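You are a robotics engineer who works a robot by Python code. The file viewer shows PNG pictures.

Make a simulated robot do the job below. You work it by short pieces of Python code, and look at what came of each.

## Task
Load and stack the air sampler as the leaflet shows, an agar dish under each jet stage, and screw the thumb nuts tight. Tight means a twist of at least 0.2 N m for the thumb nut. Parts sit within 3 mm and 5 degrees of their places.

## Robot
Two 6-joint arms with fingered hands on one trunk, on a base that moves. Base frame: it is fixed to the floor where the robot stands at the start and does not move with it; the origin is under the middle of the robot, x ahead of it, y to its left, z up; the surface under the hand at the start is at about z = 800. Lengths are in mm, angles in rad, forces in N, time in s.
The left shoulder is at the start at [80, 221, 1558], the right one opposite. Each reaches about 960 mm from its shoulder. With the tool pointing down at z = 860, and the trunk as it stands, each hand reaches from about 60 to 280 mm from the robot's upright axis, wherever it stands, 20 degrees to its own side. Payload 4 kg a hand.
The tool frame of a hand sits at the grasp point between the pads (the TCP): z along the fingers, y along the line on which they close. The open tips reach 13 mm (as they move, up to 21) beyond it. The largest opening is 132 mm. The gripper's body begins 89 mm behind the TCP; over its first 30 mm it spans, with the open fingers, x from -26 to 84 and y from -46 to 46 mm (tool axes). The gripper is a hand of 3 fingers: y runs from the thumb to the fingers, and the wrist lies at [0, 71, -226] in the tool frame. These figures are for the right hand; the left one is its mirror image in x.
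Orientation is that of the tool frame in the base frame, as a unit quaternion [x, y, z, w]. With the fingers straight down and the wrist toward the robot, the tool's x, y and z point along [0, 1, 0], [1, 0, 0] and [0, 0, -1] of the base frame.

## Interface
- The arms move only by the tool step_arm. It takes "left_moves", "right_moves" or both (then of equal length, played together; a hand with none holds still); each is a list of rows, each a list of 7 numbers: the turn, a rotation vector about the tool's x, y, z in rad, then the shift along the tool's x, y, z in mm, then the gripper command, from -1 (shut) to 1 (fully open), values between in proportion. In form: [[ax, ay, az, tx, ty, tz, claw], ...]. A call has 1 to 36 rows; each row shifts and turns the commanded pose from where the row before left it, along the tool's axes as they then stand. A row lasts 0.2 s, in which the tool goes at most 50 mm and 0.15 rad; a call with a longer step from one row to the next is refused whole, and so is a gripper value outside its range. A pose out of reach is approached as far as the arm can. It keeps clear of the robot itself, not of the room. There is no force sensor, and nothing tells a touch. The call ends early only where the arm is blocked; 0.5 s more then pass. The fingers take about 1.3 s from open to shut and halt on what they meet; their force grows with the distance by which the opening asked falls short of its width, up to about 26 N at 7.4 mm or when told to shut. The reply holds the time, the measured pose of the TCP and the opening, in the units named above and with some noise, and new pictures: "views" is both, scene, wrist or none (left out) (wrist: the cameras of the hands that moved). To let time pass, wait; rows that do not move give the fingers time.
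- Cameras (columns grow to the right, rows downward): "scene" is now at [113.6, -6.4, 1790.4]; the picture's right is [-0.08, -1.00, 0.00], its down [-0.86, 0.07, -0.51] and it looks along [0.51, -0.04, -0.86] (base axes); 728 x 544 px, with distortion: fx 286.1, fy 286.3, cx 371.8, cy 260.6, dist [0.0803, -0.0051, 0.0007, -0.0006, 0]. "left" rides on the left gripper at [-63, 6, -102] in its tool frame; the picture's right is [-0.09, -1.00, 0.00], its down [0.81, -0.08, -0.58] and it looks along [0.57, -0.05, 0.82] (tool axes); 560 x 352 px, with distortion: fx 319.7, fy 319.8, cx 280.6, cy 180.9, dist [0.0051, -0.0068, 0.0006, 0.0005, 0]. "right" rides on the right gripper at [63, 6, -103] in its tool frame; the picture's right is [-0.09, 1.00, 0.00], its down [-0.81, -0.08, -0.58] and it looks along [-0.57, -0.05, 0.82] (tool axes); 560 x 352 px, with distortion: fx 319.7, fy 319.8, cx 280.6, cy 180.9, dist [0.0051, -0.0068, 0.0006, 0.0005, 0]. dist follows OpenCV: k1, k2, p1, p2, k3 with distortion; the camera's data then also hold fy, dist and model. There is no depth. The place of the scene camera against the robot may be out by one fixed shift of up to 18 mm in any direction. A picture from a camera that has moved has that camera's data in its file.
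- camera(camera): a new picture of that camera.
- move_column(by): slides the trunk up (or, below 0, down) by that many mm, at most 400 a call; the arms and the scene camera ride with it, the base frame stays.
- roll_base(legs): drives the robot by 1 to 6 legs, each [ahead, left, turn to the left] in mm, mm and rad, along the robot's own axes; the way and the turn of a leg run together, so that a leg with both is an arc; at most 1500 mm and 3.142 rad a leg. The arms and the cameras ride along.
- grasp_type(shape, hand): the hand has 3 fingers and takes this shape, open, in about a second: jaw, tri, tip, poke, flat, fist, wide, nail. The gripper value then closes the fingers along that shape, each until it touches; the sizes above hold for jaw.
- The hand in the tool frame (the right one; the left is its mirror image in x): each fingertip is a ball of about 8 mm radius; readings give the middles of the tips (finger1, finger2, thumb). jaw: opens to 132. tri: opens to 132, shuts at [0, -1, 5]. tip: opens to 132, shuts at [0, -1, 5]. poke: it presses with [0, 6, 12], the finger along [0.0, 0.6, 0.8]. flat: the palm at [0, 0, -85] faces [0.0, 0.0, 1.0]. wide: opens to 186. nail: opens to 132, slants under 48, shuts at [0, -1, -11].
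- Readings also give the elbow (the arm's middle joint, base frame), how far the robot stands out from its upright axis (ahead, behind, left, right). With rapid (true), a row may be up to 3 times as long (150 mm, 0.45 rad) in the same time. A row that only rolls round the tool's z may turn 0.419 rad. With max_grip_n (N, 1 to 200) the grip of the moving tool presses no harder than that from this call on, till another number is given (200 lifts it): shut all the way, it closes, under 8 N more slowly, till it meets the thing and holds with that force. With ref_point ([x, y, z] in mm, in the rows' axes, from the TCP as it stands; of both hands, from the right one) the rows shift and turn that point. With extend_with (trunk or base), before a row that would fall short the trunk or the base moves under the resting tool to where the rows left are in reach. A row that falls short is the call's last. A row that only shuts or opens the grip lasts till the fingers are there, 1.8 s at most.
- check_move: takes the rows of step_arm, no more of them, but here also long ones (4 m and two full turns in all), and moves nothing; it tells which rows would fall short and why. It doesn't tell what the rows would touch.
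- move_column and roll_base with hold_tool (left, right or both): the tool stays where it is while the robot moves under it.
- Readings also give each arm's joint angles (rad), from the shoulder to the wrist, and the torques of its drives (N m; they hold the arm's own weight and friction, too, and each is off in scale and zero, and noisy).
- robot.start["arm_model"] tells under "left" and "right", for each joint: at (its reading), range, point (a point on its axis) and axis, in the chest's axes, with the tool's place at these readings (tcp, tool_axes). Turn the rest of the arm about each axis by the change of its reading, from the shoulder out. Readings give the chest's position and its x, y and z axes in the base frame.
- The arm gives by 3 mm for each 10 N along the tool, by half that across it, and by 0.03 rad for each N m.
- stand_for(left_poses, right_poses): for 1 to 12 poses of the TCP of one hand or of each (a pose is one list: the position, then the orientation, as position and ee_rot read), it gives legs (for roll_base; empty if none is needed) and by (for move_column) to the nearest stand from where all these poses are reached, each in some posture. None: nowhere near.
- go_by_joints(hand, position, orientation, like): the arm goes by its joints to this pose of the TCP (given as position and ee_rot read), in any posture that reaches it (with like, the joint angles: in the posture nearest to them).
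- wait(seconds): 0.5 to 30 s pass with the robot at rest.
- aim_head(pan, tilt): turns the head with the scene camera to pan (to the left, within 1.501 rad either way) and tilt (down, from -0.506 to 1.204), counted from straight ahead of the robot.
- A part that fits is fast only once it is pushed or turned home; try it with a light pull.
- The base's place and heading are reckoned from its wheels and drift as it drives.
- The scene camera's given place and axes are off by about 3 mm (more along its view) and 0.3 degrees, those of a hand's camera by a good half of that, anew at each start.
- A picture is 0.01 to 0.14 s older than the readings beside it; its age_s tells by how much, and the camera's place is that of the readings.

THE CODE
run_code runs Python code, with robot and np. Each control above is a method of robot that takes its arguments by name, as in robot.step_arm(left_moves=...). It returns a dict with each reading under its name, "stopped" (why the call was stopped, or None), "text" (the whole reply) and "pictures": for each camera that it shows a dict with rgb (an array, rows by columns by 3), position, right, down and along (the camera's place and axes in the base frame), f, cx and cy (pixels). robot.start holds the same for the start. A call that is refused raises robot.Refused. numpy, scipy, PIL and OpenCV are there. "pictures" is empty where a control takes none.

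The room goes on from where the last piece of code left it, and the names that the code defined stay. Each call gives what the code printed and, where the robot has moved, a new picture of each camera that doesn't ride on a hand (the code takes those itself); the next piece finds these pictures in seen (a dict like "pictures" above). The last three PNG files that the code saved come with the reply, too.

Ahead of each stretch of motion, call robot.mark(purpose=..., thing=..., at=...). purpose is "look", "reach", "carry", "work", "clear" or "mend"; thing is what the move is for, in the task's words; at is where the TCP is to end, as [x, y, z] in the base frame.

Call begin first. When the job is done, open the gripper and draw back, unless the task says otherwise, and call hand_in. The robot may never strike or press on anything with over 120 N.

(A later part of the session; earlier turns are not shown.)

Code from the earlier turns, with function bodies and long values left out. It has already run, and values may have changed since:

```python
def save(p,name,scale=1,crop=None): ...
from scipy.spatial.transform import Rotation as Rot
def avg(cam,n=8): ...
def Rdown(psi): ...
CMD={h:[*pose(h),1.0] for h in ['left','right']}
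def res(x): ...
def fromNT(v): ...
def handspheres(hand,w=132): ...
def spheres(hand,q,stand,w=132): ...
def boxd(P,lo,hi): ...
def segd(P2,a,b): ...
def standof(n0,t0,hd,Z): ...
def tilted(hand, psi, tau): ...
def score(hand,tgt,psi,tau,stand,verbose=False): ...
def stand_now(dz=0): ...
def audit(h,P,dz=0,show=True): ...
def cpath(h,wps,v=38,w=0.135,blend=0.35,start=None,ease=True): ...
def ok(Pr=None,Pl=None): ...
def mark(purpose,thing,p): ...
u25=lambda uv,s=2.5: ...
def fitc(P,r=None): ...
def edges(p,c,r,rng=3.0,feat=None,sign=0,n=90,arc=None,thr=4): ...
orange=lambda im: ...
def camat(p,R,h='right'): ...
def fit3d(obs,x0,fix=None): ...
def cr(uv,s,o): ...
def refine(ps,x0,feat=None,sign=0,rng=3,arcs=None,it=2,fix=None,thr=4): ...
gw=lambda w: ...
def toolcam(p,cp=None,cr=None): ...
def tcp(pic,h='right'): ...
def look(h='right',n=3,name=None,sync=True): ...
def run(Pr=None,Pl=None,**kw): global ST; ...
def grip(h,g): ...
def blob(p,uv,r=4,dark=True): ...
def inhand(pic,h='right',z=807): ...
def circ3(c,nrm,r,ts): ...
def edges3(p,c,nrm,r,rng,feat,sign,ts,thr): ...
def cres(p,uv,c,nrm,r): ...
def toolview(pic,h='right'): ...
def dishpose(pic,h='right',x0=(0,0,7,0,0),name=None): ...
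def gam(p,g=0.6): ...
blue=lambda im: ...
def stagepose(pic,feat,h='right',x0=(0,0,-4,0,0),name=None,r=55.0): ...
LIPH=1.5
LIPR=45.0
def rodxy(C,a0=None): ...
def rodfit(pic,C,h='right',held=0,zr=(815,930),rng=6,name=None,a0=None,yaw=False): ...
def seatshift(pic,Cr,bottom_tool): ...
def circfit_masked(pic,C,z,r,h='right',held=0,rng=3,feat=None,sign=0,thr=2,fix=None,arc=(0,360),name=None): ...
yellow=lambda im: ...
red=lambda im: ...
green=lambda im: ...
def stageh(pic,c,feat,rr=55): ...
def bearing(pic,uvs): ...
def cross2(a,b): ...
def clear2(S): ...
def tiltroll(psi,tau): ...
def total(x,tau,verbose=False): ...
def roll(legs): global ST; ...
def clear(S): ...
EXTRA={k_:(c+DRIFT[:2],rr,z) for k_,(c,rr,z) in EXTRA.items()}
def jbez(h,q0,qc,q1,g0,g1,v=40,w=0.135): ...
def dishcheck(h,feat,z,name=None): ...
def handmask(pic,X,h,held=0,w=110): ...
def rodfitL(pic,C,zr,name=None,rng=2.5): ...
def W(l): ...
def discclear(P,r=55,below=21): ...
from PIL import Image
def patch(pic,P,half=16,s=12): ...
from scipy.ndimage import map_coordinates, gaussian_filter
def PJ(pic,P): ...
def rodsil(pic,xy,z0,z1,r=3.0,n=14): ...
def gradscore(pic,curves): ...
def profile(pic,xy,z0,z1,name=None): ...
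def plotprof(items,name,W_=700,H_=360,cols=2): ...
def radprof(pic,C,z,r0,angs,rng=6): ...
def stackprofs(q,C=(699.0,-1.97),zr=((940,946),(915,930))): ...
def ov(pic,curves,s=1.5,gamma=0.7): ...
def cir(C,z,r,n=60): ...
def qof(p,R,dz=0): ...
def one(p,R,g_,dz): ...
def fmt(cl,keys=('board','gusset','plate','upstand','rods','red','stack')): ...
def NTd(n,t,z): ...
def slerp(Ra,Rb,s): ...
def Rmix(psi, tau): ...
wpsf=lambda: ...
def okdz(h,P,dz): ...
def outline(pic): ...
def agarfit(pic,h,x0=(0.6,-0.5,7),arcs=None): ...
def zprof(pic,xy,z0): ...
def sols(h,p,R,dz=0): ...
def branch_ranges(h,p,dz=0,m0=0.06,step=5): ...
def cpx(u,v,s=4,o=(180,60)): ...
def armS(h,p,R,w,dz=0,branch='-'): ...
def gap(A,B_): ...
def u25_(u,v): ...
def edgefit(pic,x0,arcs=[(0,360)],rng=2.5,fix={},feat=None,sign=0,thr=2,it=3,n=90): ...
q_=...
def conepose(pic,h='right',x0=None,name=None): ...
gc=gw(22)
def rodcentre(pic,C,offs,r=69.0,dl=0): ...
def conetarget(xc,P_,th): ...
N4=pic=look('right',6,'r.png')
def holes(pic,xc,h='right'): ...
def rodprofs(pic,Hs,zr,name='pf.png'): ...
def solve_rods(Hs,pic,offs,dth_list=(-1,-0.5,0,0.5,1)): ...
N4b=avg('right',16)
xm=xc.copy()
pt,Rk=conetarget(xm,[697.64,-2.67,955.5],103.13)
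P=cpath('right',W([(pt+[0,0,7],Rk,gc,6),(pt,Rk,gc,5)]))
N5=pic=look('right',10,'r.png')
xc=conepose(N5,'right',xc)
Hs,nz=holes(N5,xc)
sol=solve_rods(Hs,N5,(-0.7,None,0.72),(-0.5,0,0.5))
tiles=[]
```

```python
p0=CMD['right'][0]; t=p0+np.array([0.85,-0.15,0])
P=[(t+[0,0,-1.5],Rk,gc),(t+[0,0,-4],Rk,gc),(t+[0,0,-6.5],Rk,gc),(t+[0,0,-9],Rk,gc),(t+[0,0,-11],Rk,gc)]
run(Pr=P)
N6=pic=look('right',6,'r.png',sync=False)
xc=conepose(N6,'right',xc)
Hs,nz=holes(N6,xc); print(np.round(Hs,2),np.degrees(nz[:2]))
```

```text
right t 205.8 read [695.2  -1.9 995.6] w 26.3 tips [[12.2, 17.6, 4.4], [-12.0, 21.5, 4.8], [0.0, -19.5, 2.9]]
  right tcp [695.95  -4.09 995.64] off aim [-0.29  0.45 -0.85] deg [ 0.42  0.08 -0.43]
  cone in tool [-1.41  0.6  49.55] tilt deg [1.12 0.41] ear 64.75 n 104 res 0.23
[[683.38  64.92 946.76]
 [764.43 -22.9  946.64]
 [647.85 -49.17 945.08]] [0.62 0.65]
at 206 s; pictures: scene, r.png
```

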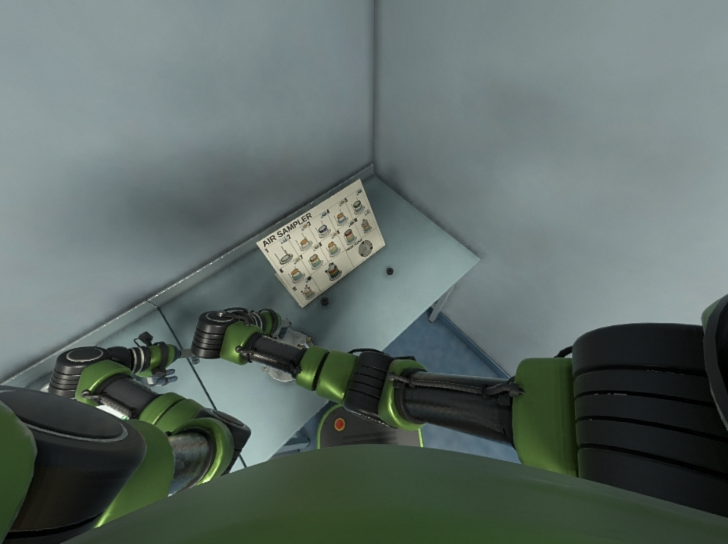

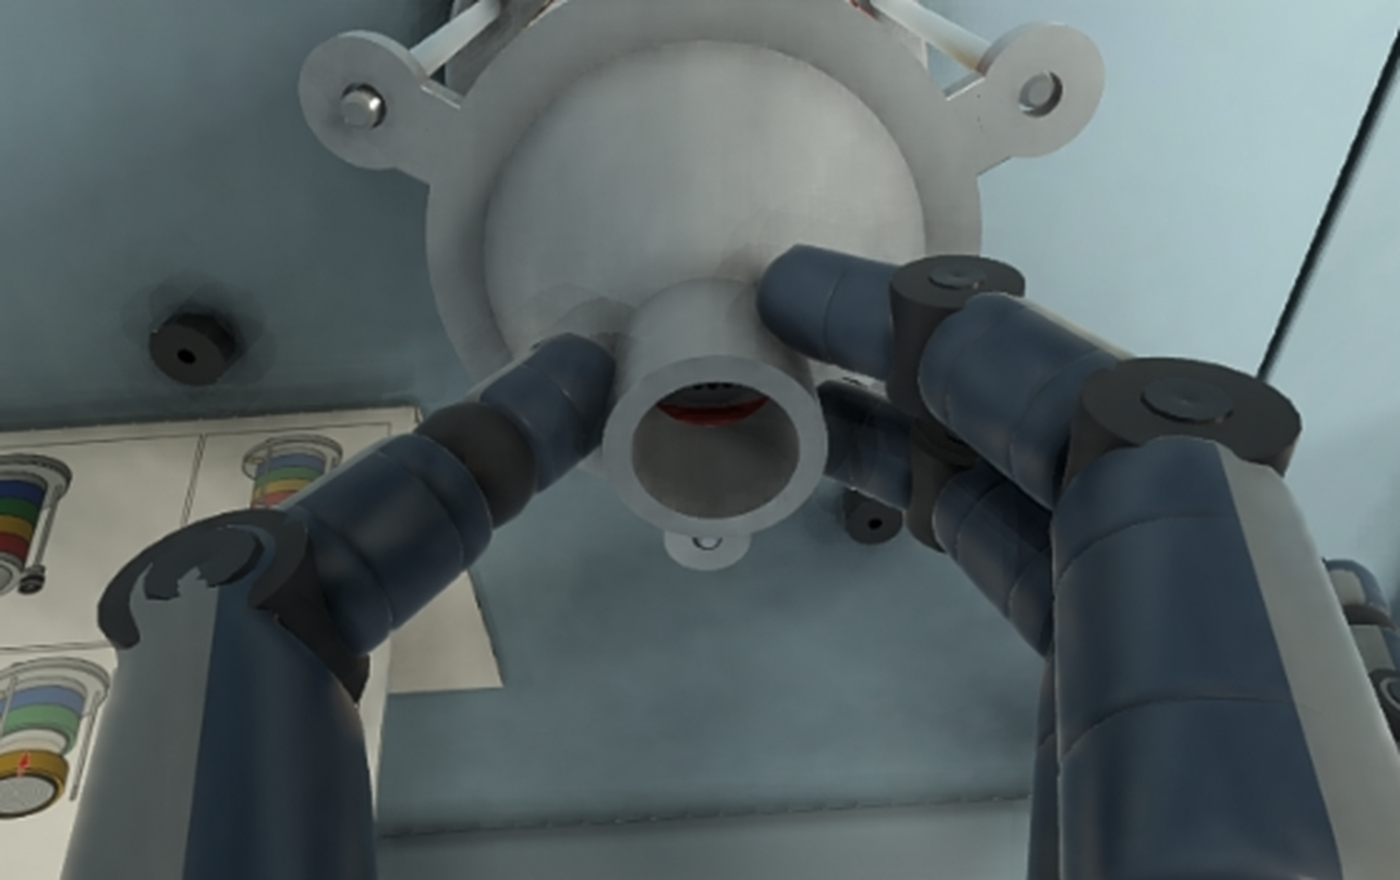

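```python
p0=CMD['right'][0]
p,R=tcp(N6,'right'); Cn=p+R@xc[:3]
# level the cone about its own centre
Rlev=Rot.from_rotvec(np.cross(nz,[0,0,-1.])*0.7).as_matrix()
Rk2=Rlev@Rk; pc=p0+Rk@xc[:3]
t=pc+np.array([0.1,0.3,-(Cn[2]-931.3)-1.2])-Rk2@xc[:3]
print(t-p0)
mark('work','inlet cone',t)
P=cpath('right',W([(t+[0,0,6],Rk2,gc,4),(t,Rk2,gc,2.5)]))
run(Pr=P)
N7=pic=look('right',6,'r.png',sync=False)
xc=conepose(N7,'right',xc,'g.png')
Hs,nz=holes(N7,xc); print(np.round(Hs,2),np.degrees(nz[:2]))
```

```text
[  0.48   0.7  -16.03]
right t 207.4 read [696.1  -2.9 981.9] w 26.3 tips [[11.4, 17.1, 3.6], [-12.0, 21.5, 4.8], [0.0, -19.5, 2.9]]
  right tcp [697.97  -3.47 981.5 ] off aim [1.25 0.37 1.04] deg [ 0.14 -0.31 -0.41]
  cone in tool [-1.55 -0.03 49.84] tilt deg [1.71 0.94] ear 64.89 n 85 res 0.17
[[685.5   64.31 931.09]
 [766.38 -23.68 931.83]
 [649.74 -49.72 932.21]] [-0.07 -0.54]
at 207 s; pictures: scene, r.png, g.png
```

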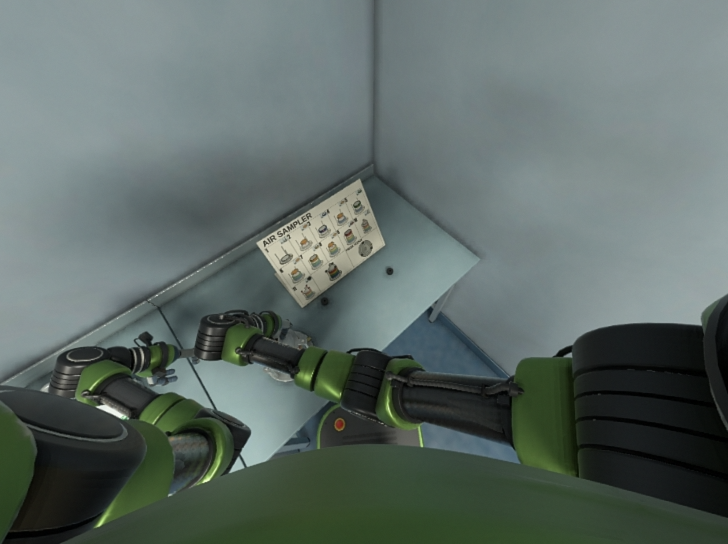

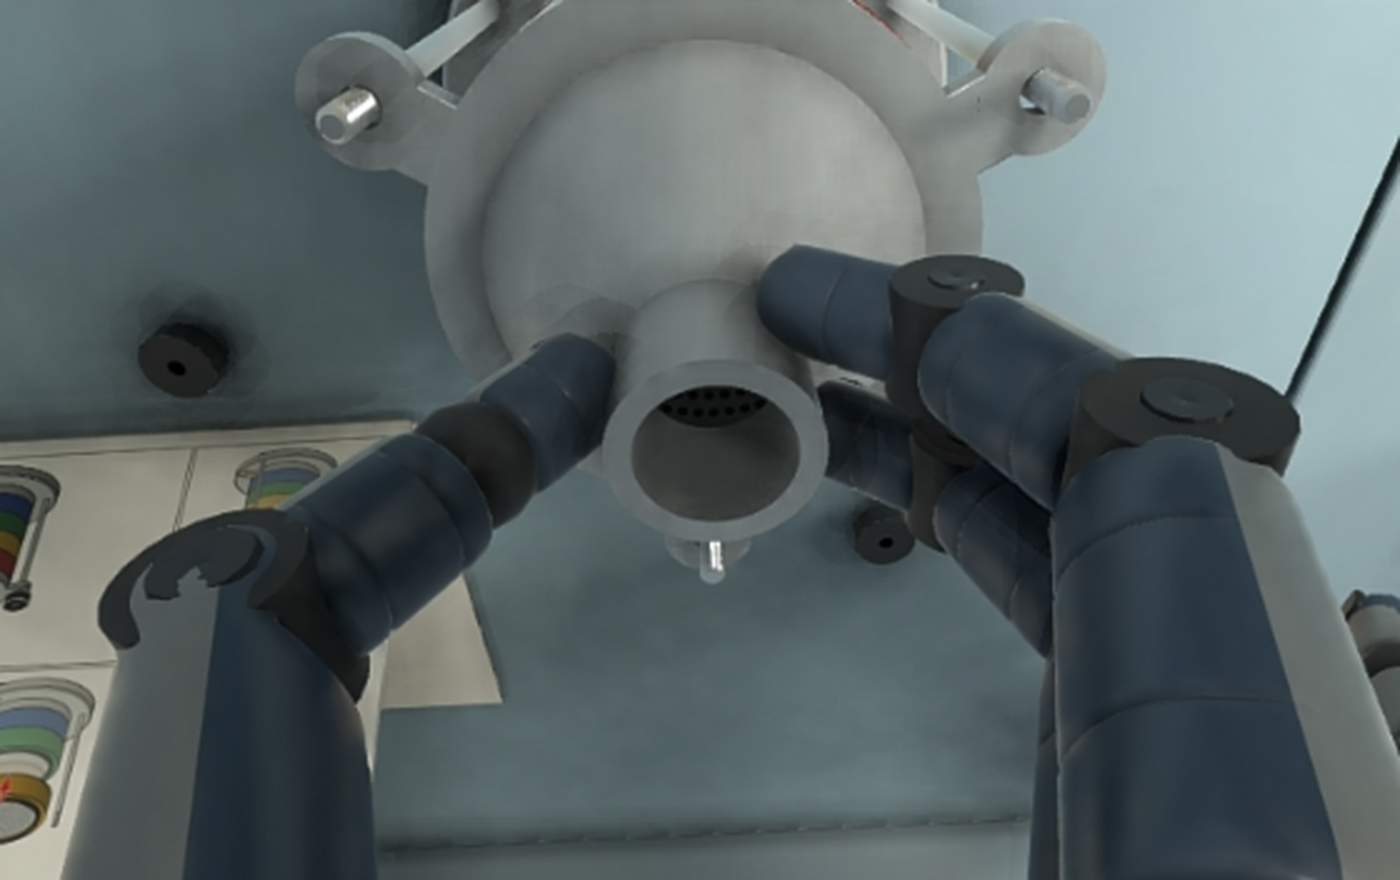

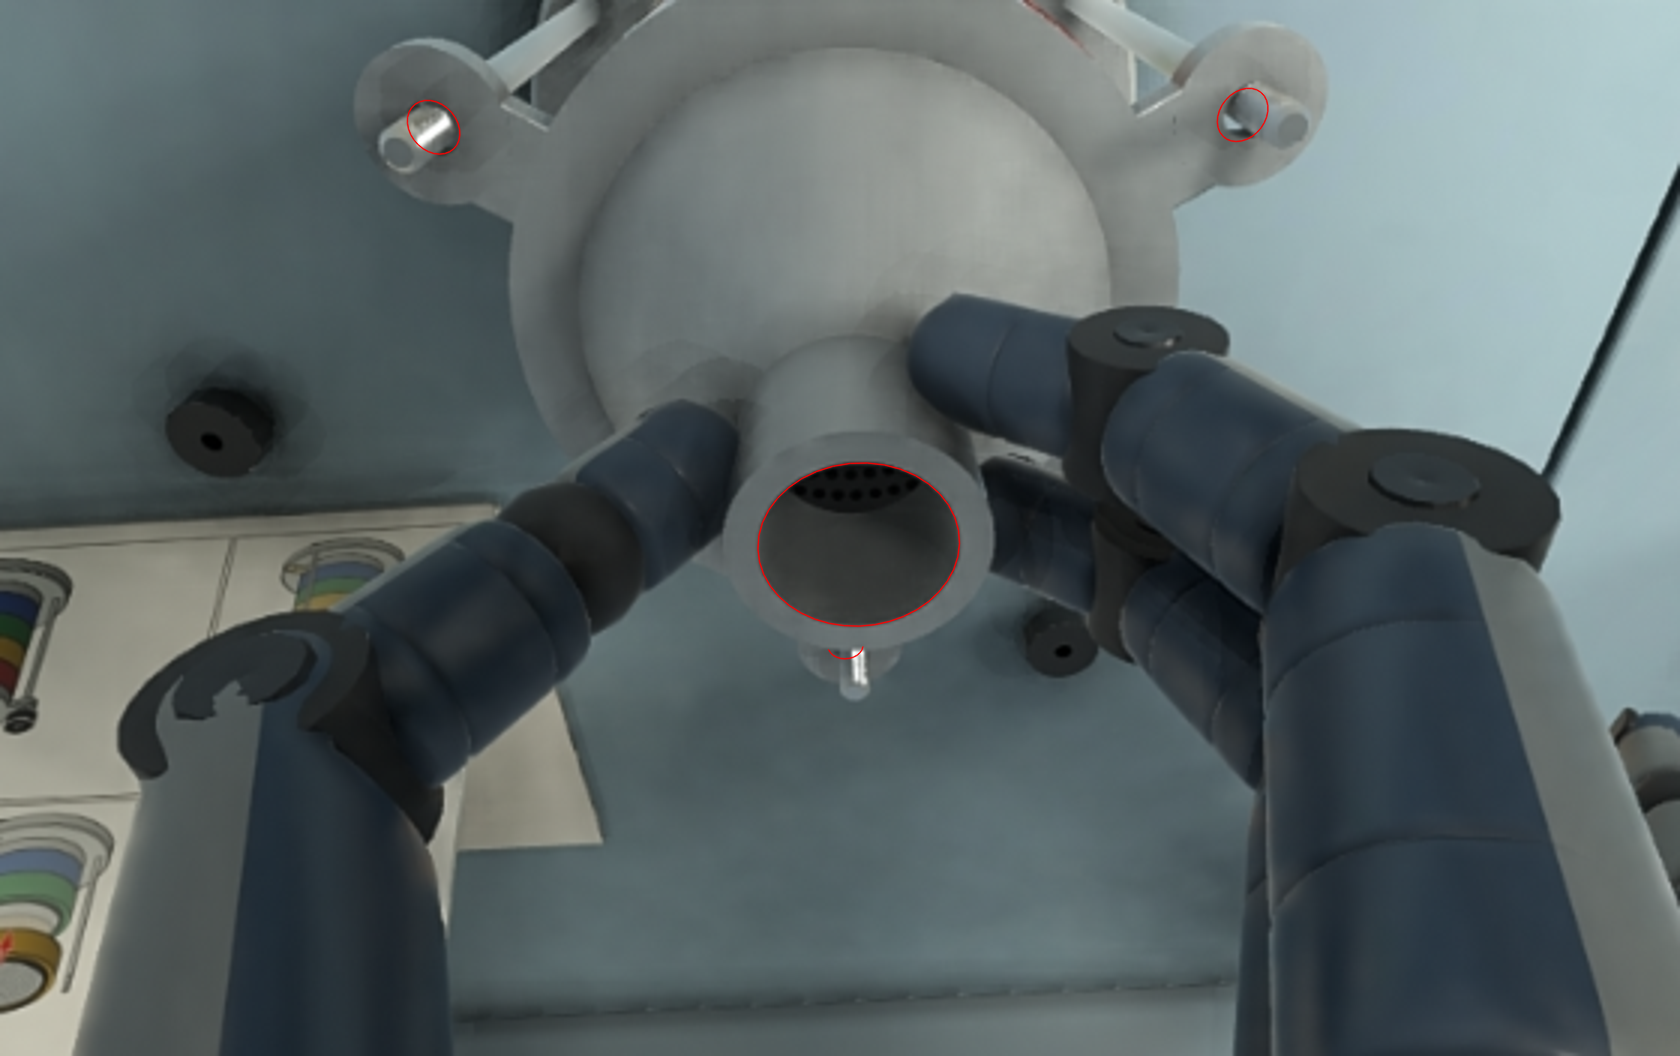

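```python
p0=CMD['right'][0].copy(); p1=p0+[0,0,1.0]
mark('clear','inlet cone',p1+[0,0,33])
P=[(p1,Rk2,gc),(p1,Rk2,gw(44))]+cpath('right',W([(p1+[0,0,33],Rdown(82),gw(44),14)]),start=(p1,Rk2,gw(44)))
ok(Pr=P); run(Pr=P)
N8=pic=look('right',10,'r.png')
def tipfit(pic,xy,z=948.3,r=2.2): return edgefit(pic,[xy[0],xy[1],z,r],[(0,360)],1.8,{2:z},n=30)
fl=edgefit(pic,[699.5,-3,931.7,55],[(240,300),(25,80)],4,{3:55},n=200); print('flange',fl)
si=edgefit(pic,[fl[0][0],fl[0][1],991.7,11.9],[(0,360)],3,{3:11.9}); print('spout',si)
cur=[(cir(fl[0],fl[0][2],55),(255,0,0))]
for a in (103.1,-16.9,223.1):
    xy=fl[0][:2]+69*np.array([np.cos(np.radians(a)),np.sin(np.radians(a))])
    cur+=[(cir(xy,fl[0][2],11.1),(0,255,0)),(cir(xy,948.3,2.3),(255,0,0))]
Image.fromarray(ov(pic,cur,4,1)[:1000,400:1900]).save('g.png')
```

```text
right t 210.1 read [ 696.5   -4.  1014.7] w 43.7 tips [[12.3, 30.1, 6.0], [-12.0, 29.7, 4.8], [0.1, -30.8, 4.1]]
  right tcp [ 696.88   -4.15 1014.94] off aim [ 0.16 -0.31  0.49] deg [ 0.14 -0.44 -0.27]
flange (array([698.97,  -3.22, 934.36,  55.  ]), 0.068, 49)
spout (array([699.31,  -3.06, 993.72,  11.9 ]), 0.033, 90)
at 210 s; pictures: scene, r.png, g.png
```

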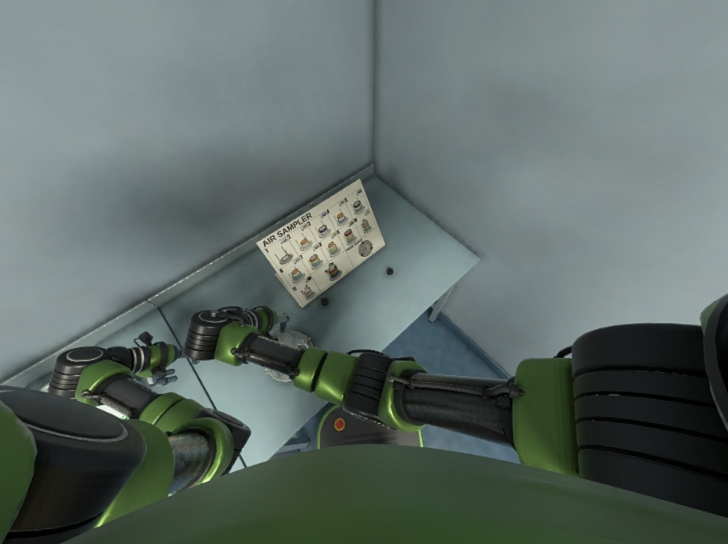

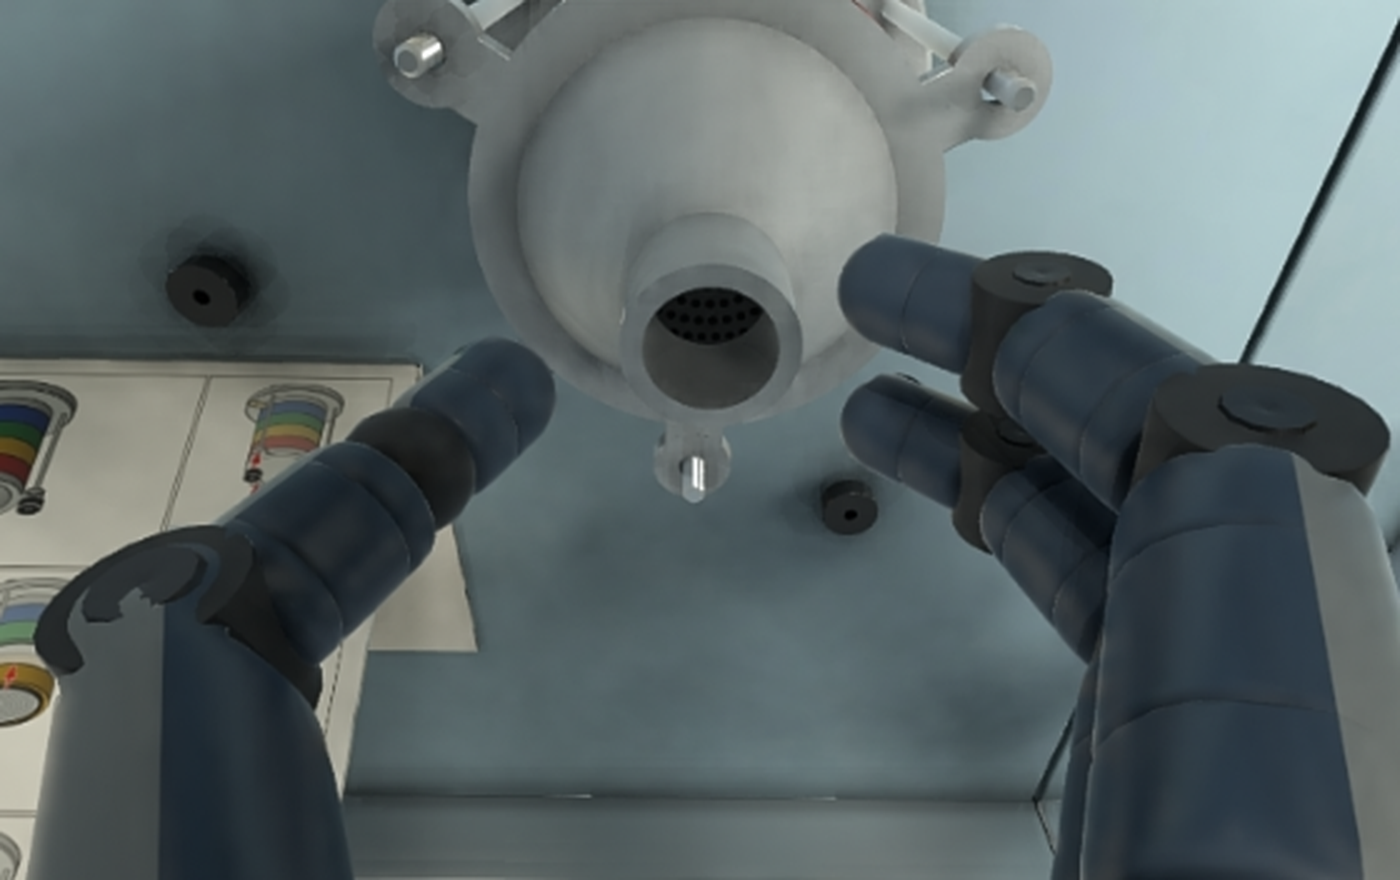

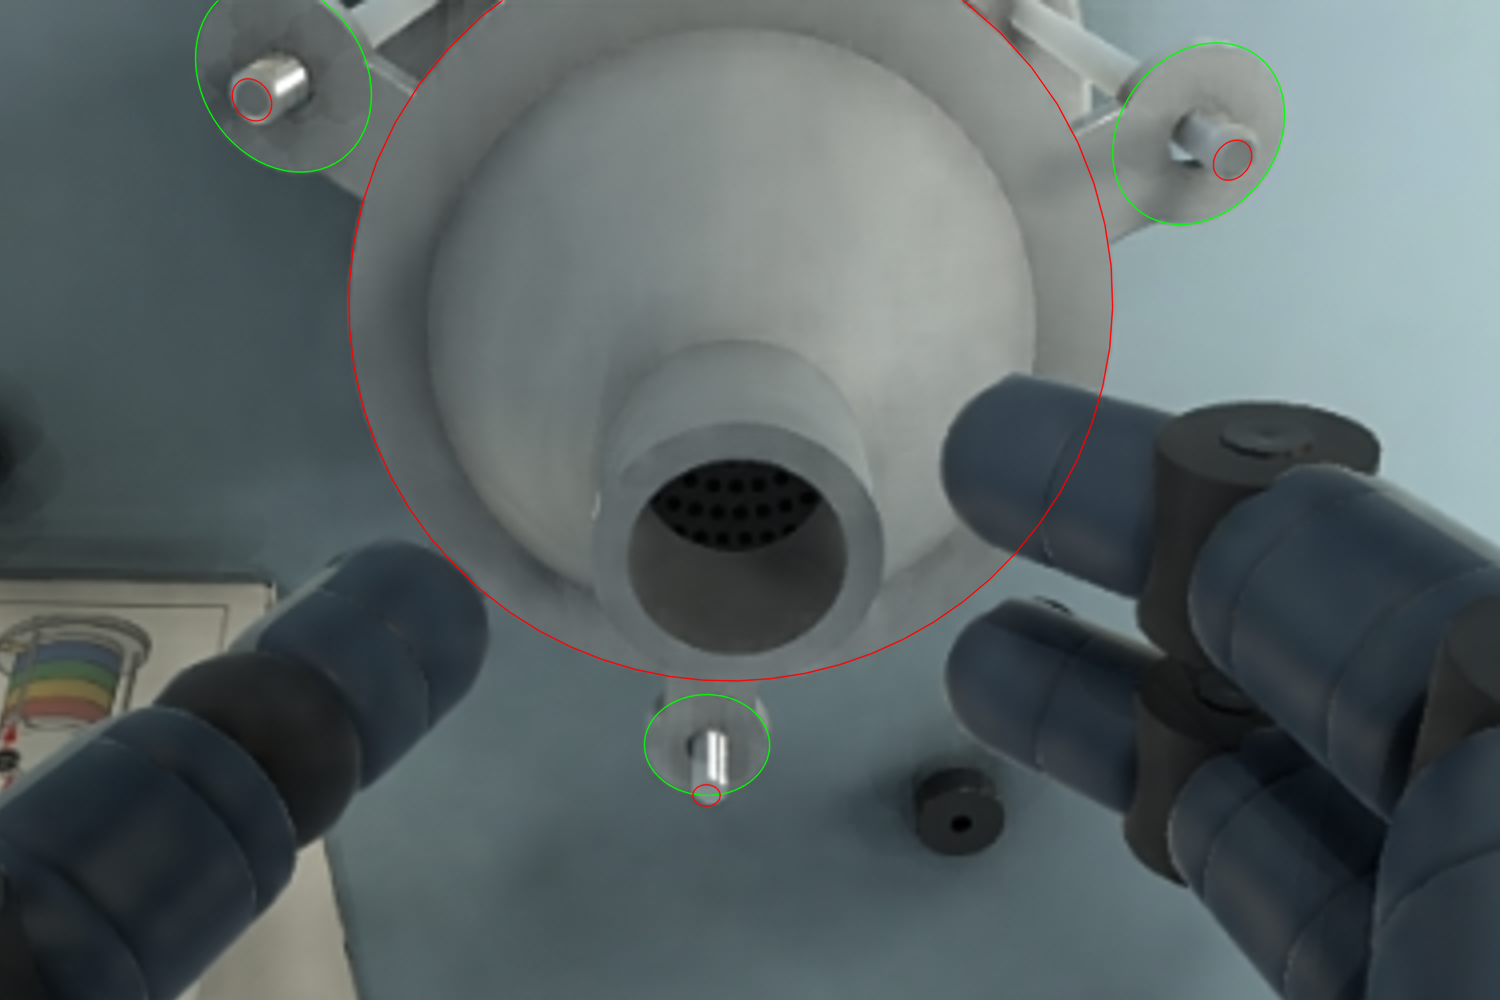

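```python
def protr(pic,name=None):
    fl=edgefit(pic,[699.5,-3,933,55],[(238,285),(50,90)],4,{3:55},n=200)
    si=edgefit(pic,[fl[0][0],fl[0][1],fl[0][2]+60,11.9],[(0,360)],3,{3:11.9})
    T=[]
    for a in (103.1,223.1):
        xy=fl[0][:2]+69*np.array([np.cos(np.radians(a)),np.sin(np.radians(a))])
        T.append(edgefit(pic,[xy[0],xy[1],948,2.2],[(0,360)],1.5,{2:948,3:2.1},n=30,sign=1)[0])
    cam=np.array(pic['position']); d=np.linalg.norm(T[0][:2]-T[1][:2])
    zt=cam[2]-(cam[2]-948)*69*np.sqrt(3)/d
    print('flange',fl,'spout',si[0],'tips dist',round(d,2),'tip z',round(zt,2),'protrusion',round(zt-fl[0][2],2))
    return fl[0],T
for q in (N7,N8): protr(q)
pl=look('left',4,'l.png',sync=False)
```

```text
flange (array([700.49,  -2.44, 933.06,  55.  ]), 0.068, 33) spout [700.37  -2.41 992.06  11.9 ] tips dist 118.95 tip z 947.37 protrusion 14.31
flange (array([699.02,  -3.21, 934.39,  55.  ]), 0.054, 38) spout [699.31  -3.06 993.72  11.9 ] tips dist 119.96 tip z 948.63 protrusion 14.24
  left tcp [882.92 184.66 930.73] off aim [-2.08 -0.34  0.73] deg [-0.42 -0.04  0.3 ]
at 210 s; pictures: l.png
```

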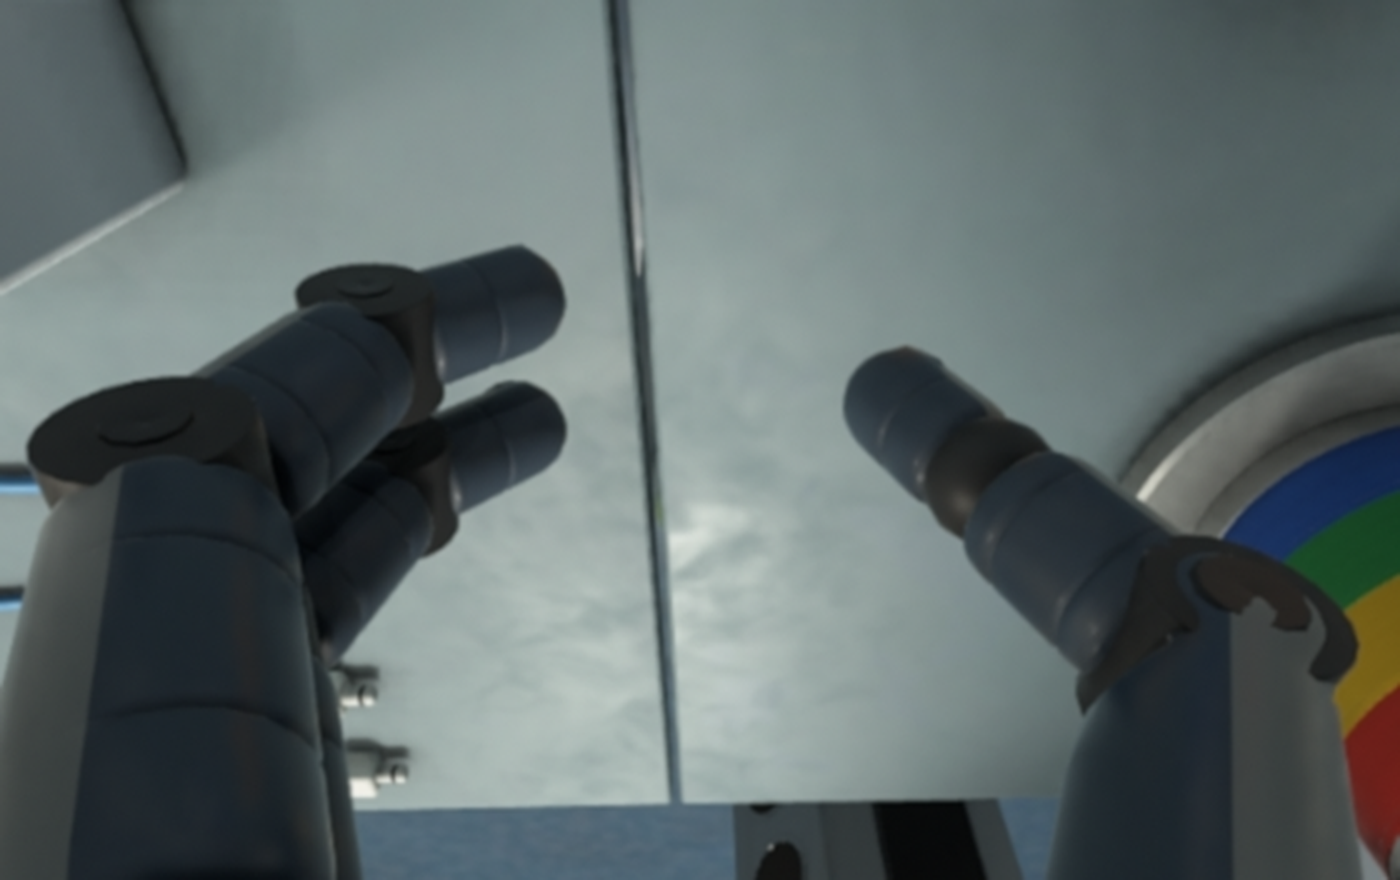

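```python
print(LIPH,LIPR)
AXc=np.array([699.2,-2.3]); 
EXTRA['stack']=(AXc,56,934); EXTRA['spout']=(AXc,16,994); EXTRA['cone1']=(AXc,36,944); EXTRA['cone2']=(AXc,26,956)
N3p=np.array([582.8,-457.1,0]); N1p=np.array([898.2,24.5,0])
for z in (880,900,930):
    print(z,[(psi,None if (q_:=armS('right',N3p+[0,0,z],Rdown(psi),44)[0]) is None else round(q_[3],2)) for psi in (85,100,115,125)])
Pr=cpath('right',W([([670,-90,1022],Rdown(86),gw(44)),(N3p+[0,0,930],Rdown(110),gw(44))]))
Pl=cpath('left',W([(N1p+[0,0,975],Rdown(100),gw(44),24)]))
Pl2=[tuple(CMD['left'])]*(len(Pr)-len(Pl)-2)+Pl+[Pl[-1]]*2
audit('right',Pr); audit('left',Pl); ok(Pr=Pr,Pl=Pl2)
print([gap(armS('right',a[0],a[1],44)[1],armS('left',b[0],b[1],44)[1])[0] for a,b in zip(Pr,Pl2)])
```

```text
1.5 45.0
880 [(85, np.float64(0.72)), (100, np.float64(0.82)), (115, np.float64(0.89)), (125, np.float64(0.91))]
900 [(85, np.float64(0.85)), (100, np.float64(0.94)), (115, np.float64(0.99)), (125, np.float64(1.02))]
930 [(85, np.float64(1.0)), (100, np.float64(1.08)), (115, np.float64(1.13)), (125, np.float64(1.15))]
right 15 rows; joint margin 0.14 (j6) max dq 0.10 {'rods': 59, 'stack': 68, 'spout': 9, 'cone1': 58, 'cone2': 46}
left 9 rows; joint margin 0.14 (j6) max dq 0.12 {'tap': 74}
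[80, 97, 123, 150, 177, 204, 231, 253, 271, 289, 295, 303, 312, 320, 324]
at 210 s; pictures: scene
```

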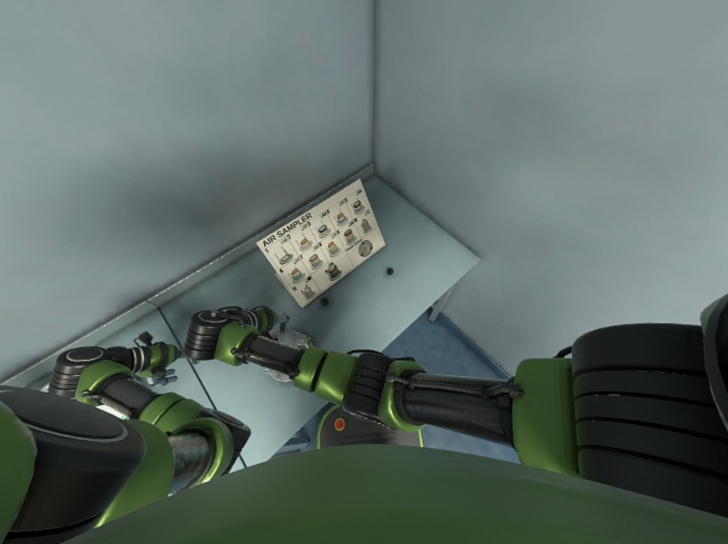

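```python
Pr=cpath('right',W([([668,-95,1027],Rdown(87),gw(44)),(N3p+[0,0,885],Rdown(115),gw(40))]))
Pl=cpath('left',W([(N1p+[0,0,975],Rdown(100),gw(40),22)]))
Pl2=[tuple(CMD['left'])]*(len(Pr)-len(Pl))+Pl
audit('right',Pr); ok(Pr=Pr,Pl=Pl2)
mark('reach','thumb nut',N1p+[0,0,814])
run(Pr=Pr,Pl=Pl2)
K1=pic=look('left',10,'l.png'); N9=look('right',6,'r.png')
```

```text
right 15 rows; joint margin 0.14 (j6) max dq 0.11 {'rods': 61, 'table': 72, 'stack': 68, 'spout': 9, 'cone1': 59, 'cone2': 47}
right t 213.5 read [ 583.  -454.6  886.3] w 40.0 tips [[11.5, 27.8, 6.3], [-12.2, 27.7, 5.0], [0.1, -29.4, 4.5]]
left t 213.5 read [898.1  25.4 975. ] w 40.5 tips [[-12.7, 29.1, 5.5], [11.9, 28.1, 4.3], [0.3, -29.2, 3.7]]
  left tcp [897.62  25.25 976.73] off aim [-0.58  0.75  1.73] deg [ 0.05  0.32 -0.01]
  right tcp [ 582.28 -455.32  885.56] off aim [-0.52  1.78  0.56] deg [ 0.18  0.59 -0.02]
at 214 s; pictures: scene, l.png, r.png
```

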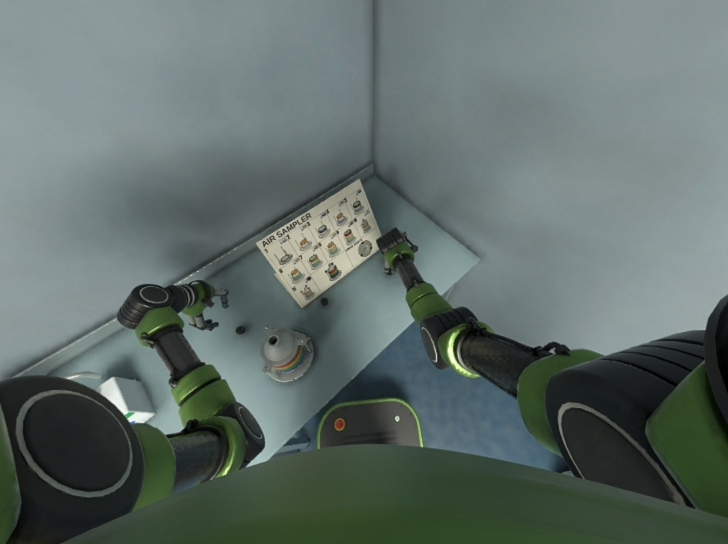

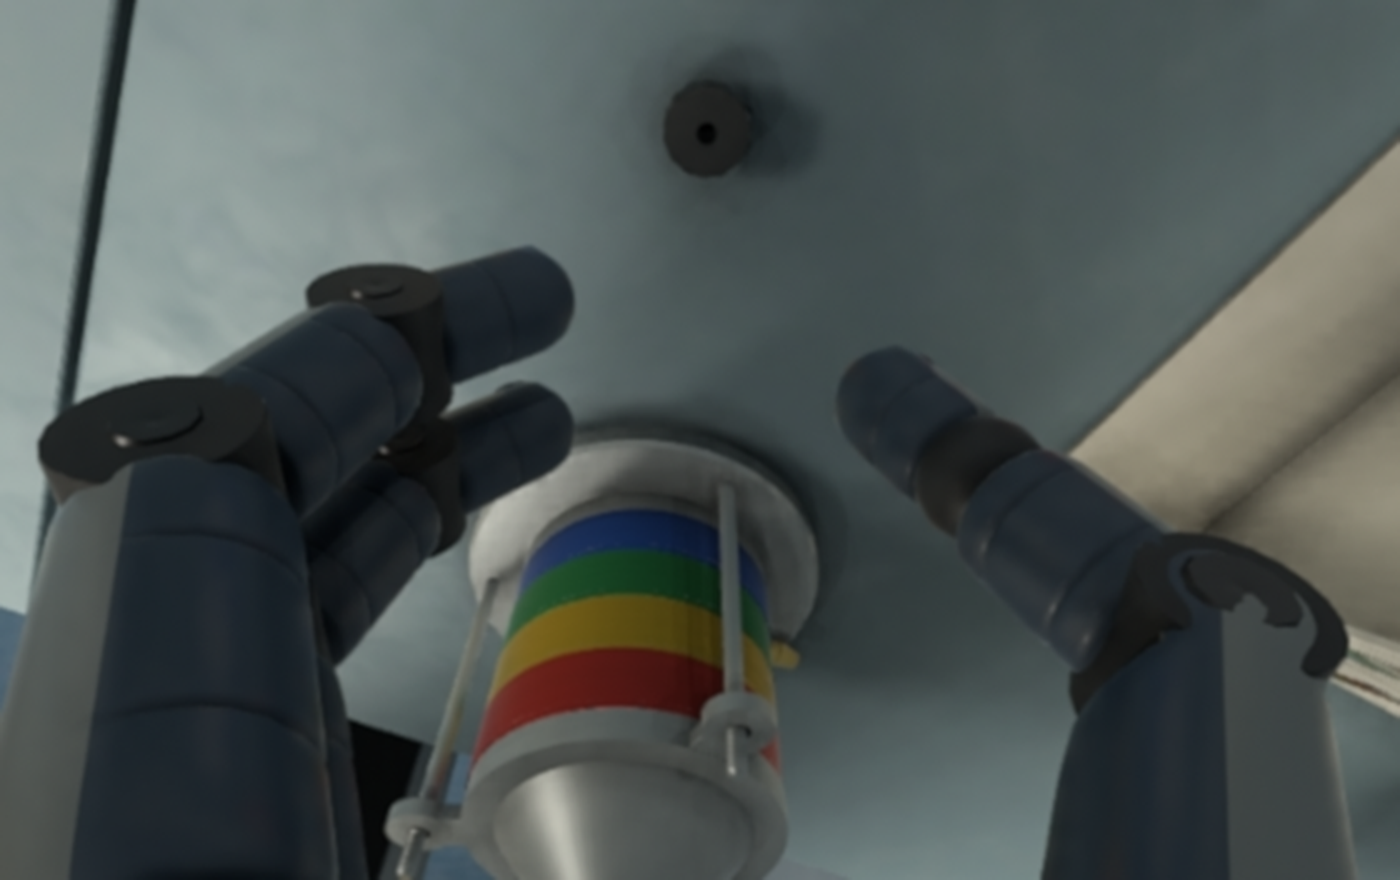

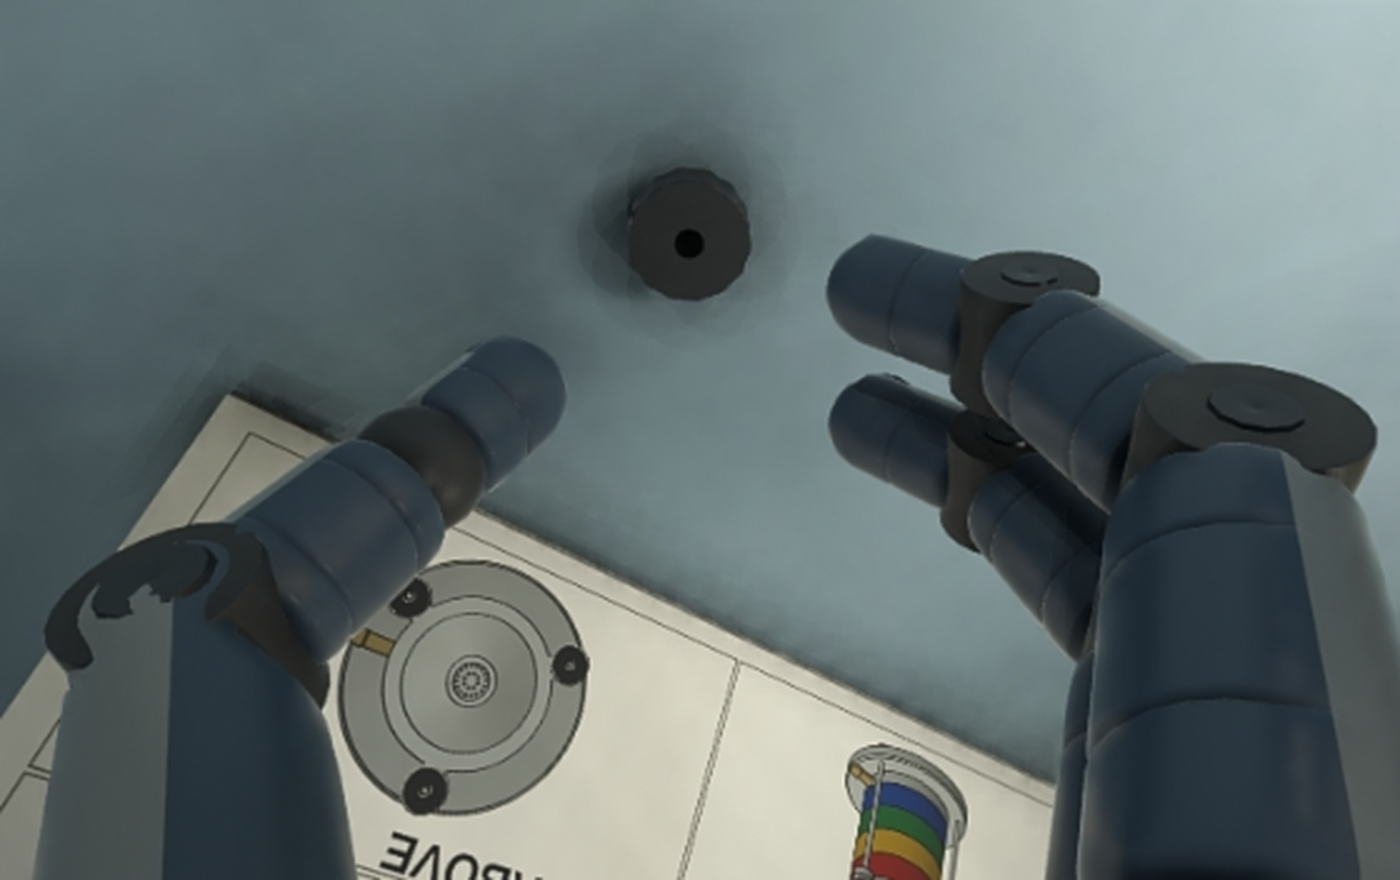

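```python
cam=np.array(K1['position']); a0=np.degrees(np.arctan2(*(cam[:2]-AXc)[::-1])); print(a0)
im=K1['rgb'].astype(float)
zs=np.arange(820,940,0.25); pr=[]
for z in zs:
    u=PJ(K1,[[AXc[0]+55*np.cos(a),AXc[1]+55*np.sin(a),z] for a in np.radians(a0+np.linspace(0,25,10))])
    pr.append([map_coordinates(im[...,k],[u[:,1],u[:,0]],order=1).mean() for k in range(3)])
pr=np.array(pr); gr=np.linalg.norm(np.gradient(pr,axis=0),axis=1)
from scipy.signal import find_peaks
print([(zs[i],round(gr[i],1)) for i in find_peaks(gaussian_filter(gr,2),height=0.8)[0]])
save(K1,'g.png',9,(150,185,330,352))
def nutfit(pic,xy,z=814.3,name=None):
    hf=edgefit(pic,[xy[0],xy[1],z,3.1],[(0,360)],3,{2:z},sign=1,n=40)
    cam=np.array(pic['position']); a=np.degrees(np.arctan2(*(hf[0][:2]-cam[:2])[::-1]))
    of=edgefit(pic,[hf[0][0],hf[0][1],z,13],[(a-85,a+85)],2.5,{2:z},sign=1,n=120)
    return hf,of
print(nutfit(K1,N1p)); print(nutfit(N9,N3p))
```

```text
9.669461816184004
[(np.float64(826.75), np.float64(3.5)), (np.float64(851.0), np.float64(2.3)), (np.float64(874.25), np.float64(5.2)), (np.float64(899.0), np.float64(5.6)), (np.float64(922.5), np.float64(10.4)), (np.float64(934.0), np.float64(3.4))]
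((array([897.43,  24.29, 814.3 ,   3.08]), 0.02, 40), (array([898.44,  24.02, 814.3 ,  14.49]), 0.085, 53))
((array([ 583.75, -457.36,  814.3 ,    3.29]), 0.022, 40), (array([ 583.65, -457.47,  814.3 ,   13.8 ]), 0.108, 55))
at 214 s; pictures: g.png
```

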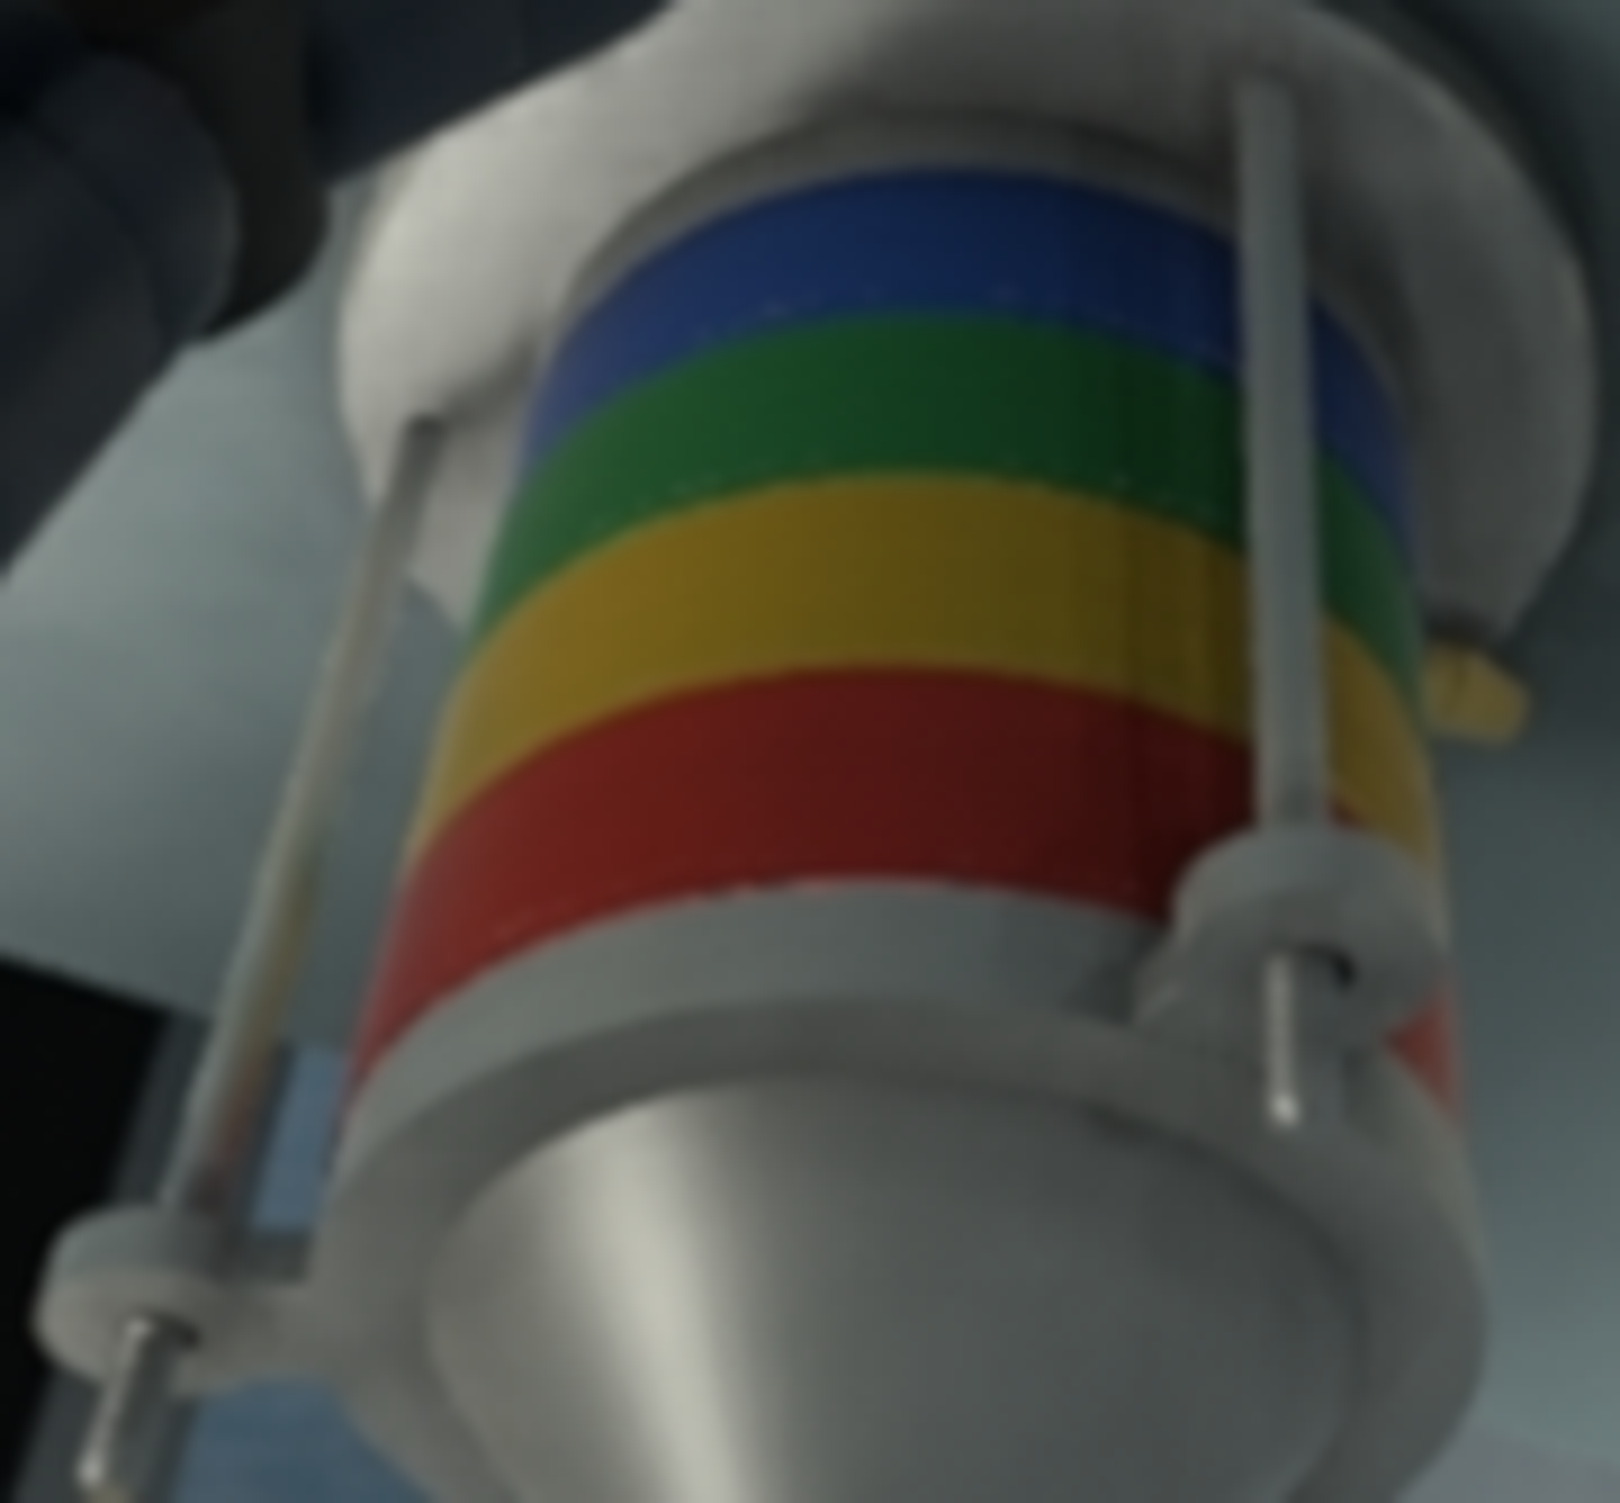

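```python
N1p=np.array([897.5,24.3,0]); Rn=Rdown(110); gO=gw(40)
EXTRA.pop('nut1',None)
t=N1p-1.3*Rn[:,1]+[0,0,836]
P=cpath('left',W([(t+[0,0,40],Rn,gO,32),(t,Rn,gO,16)]))
audit('left',P); ok(Pl=P); run(Pl=P)
K2=pic=look('left',8,'l.png')
def nutpose(pic,h,z0,r=14.0,name=None,xy=None):
    "hole and far outline of the nut's top; z from the outline's radius"
    p,R=tcp(pic,h)
    if xy is None: xy=(p+R@np.array([0,1.3,0]))[:2]
    hf=edgefit(pic,[xy[0],xy[1],z0,3.2],[(0,360)],7,{2:z0,3:3.2},sign=1,n=40,it=2)
    hf=edgefit(pic,hf[0],[(0,360)],2,{2:z0},sign=1,n=40)
    cam=np.array(pic['position']); a=np.degrees(np.arctan2(*(hf[0][:2]-cam[:2])[::-1]))
    of=edgefit(pic,[hf[0][0],hf[0][1],z0,r],[(a-80,a+80)],3.5,{0:hf[0][0],1:hf[0][1],2:z0},sign=0,n=160,thr=1)
    if name:
        u=PJ(pic,[hf[0][:3]])[0]; im=ov(pic,[(cir(hf[0],z0,hf[0][3]),(255,0,0)),(cir(of[0],z0,of[0][3]),(0,255,0))],6,0.5)
        x0=int(u[0]*6); y0=int(u[1]*6); Image.fromarray(im[max(0,y0-500):y0+400,x0-650:x0+650]).save(name)
    return hf,of
print(nutpose(K2,'left',814.3,name='g.png',xy=N1p))
```

```text
left 8 rows; joint margin 0.64 (j6) max dq 0.11 {'rods': 98, 'table': 24, 'baseplate': 96}
left t 215.5 read [899.7  20.9 834.4] w 40.5 tips [[-11.5, 28.0, 4.8], [11.9, 28.1, 4.3], [0.3, -29.2, 3.7]]
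  left tcp [899.8   20.6  834.16] off aim [ 1.86 -2.48 -1.84] deg [ 0.   -0.14  0.02]
((array([898.47,  22.99, 814.3 ,   3.27]), 0.02, 40), (array([898.47,  22.99, 814.3 ,  13.55]), 0.08, 71))
at 216 s; pictures: scene, l.png, g.png
```

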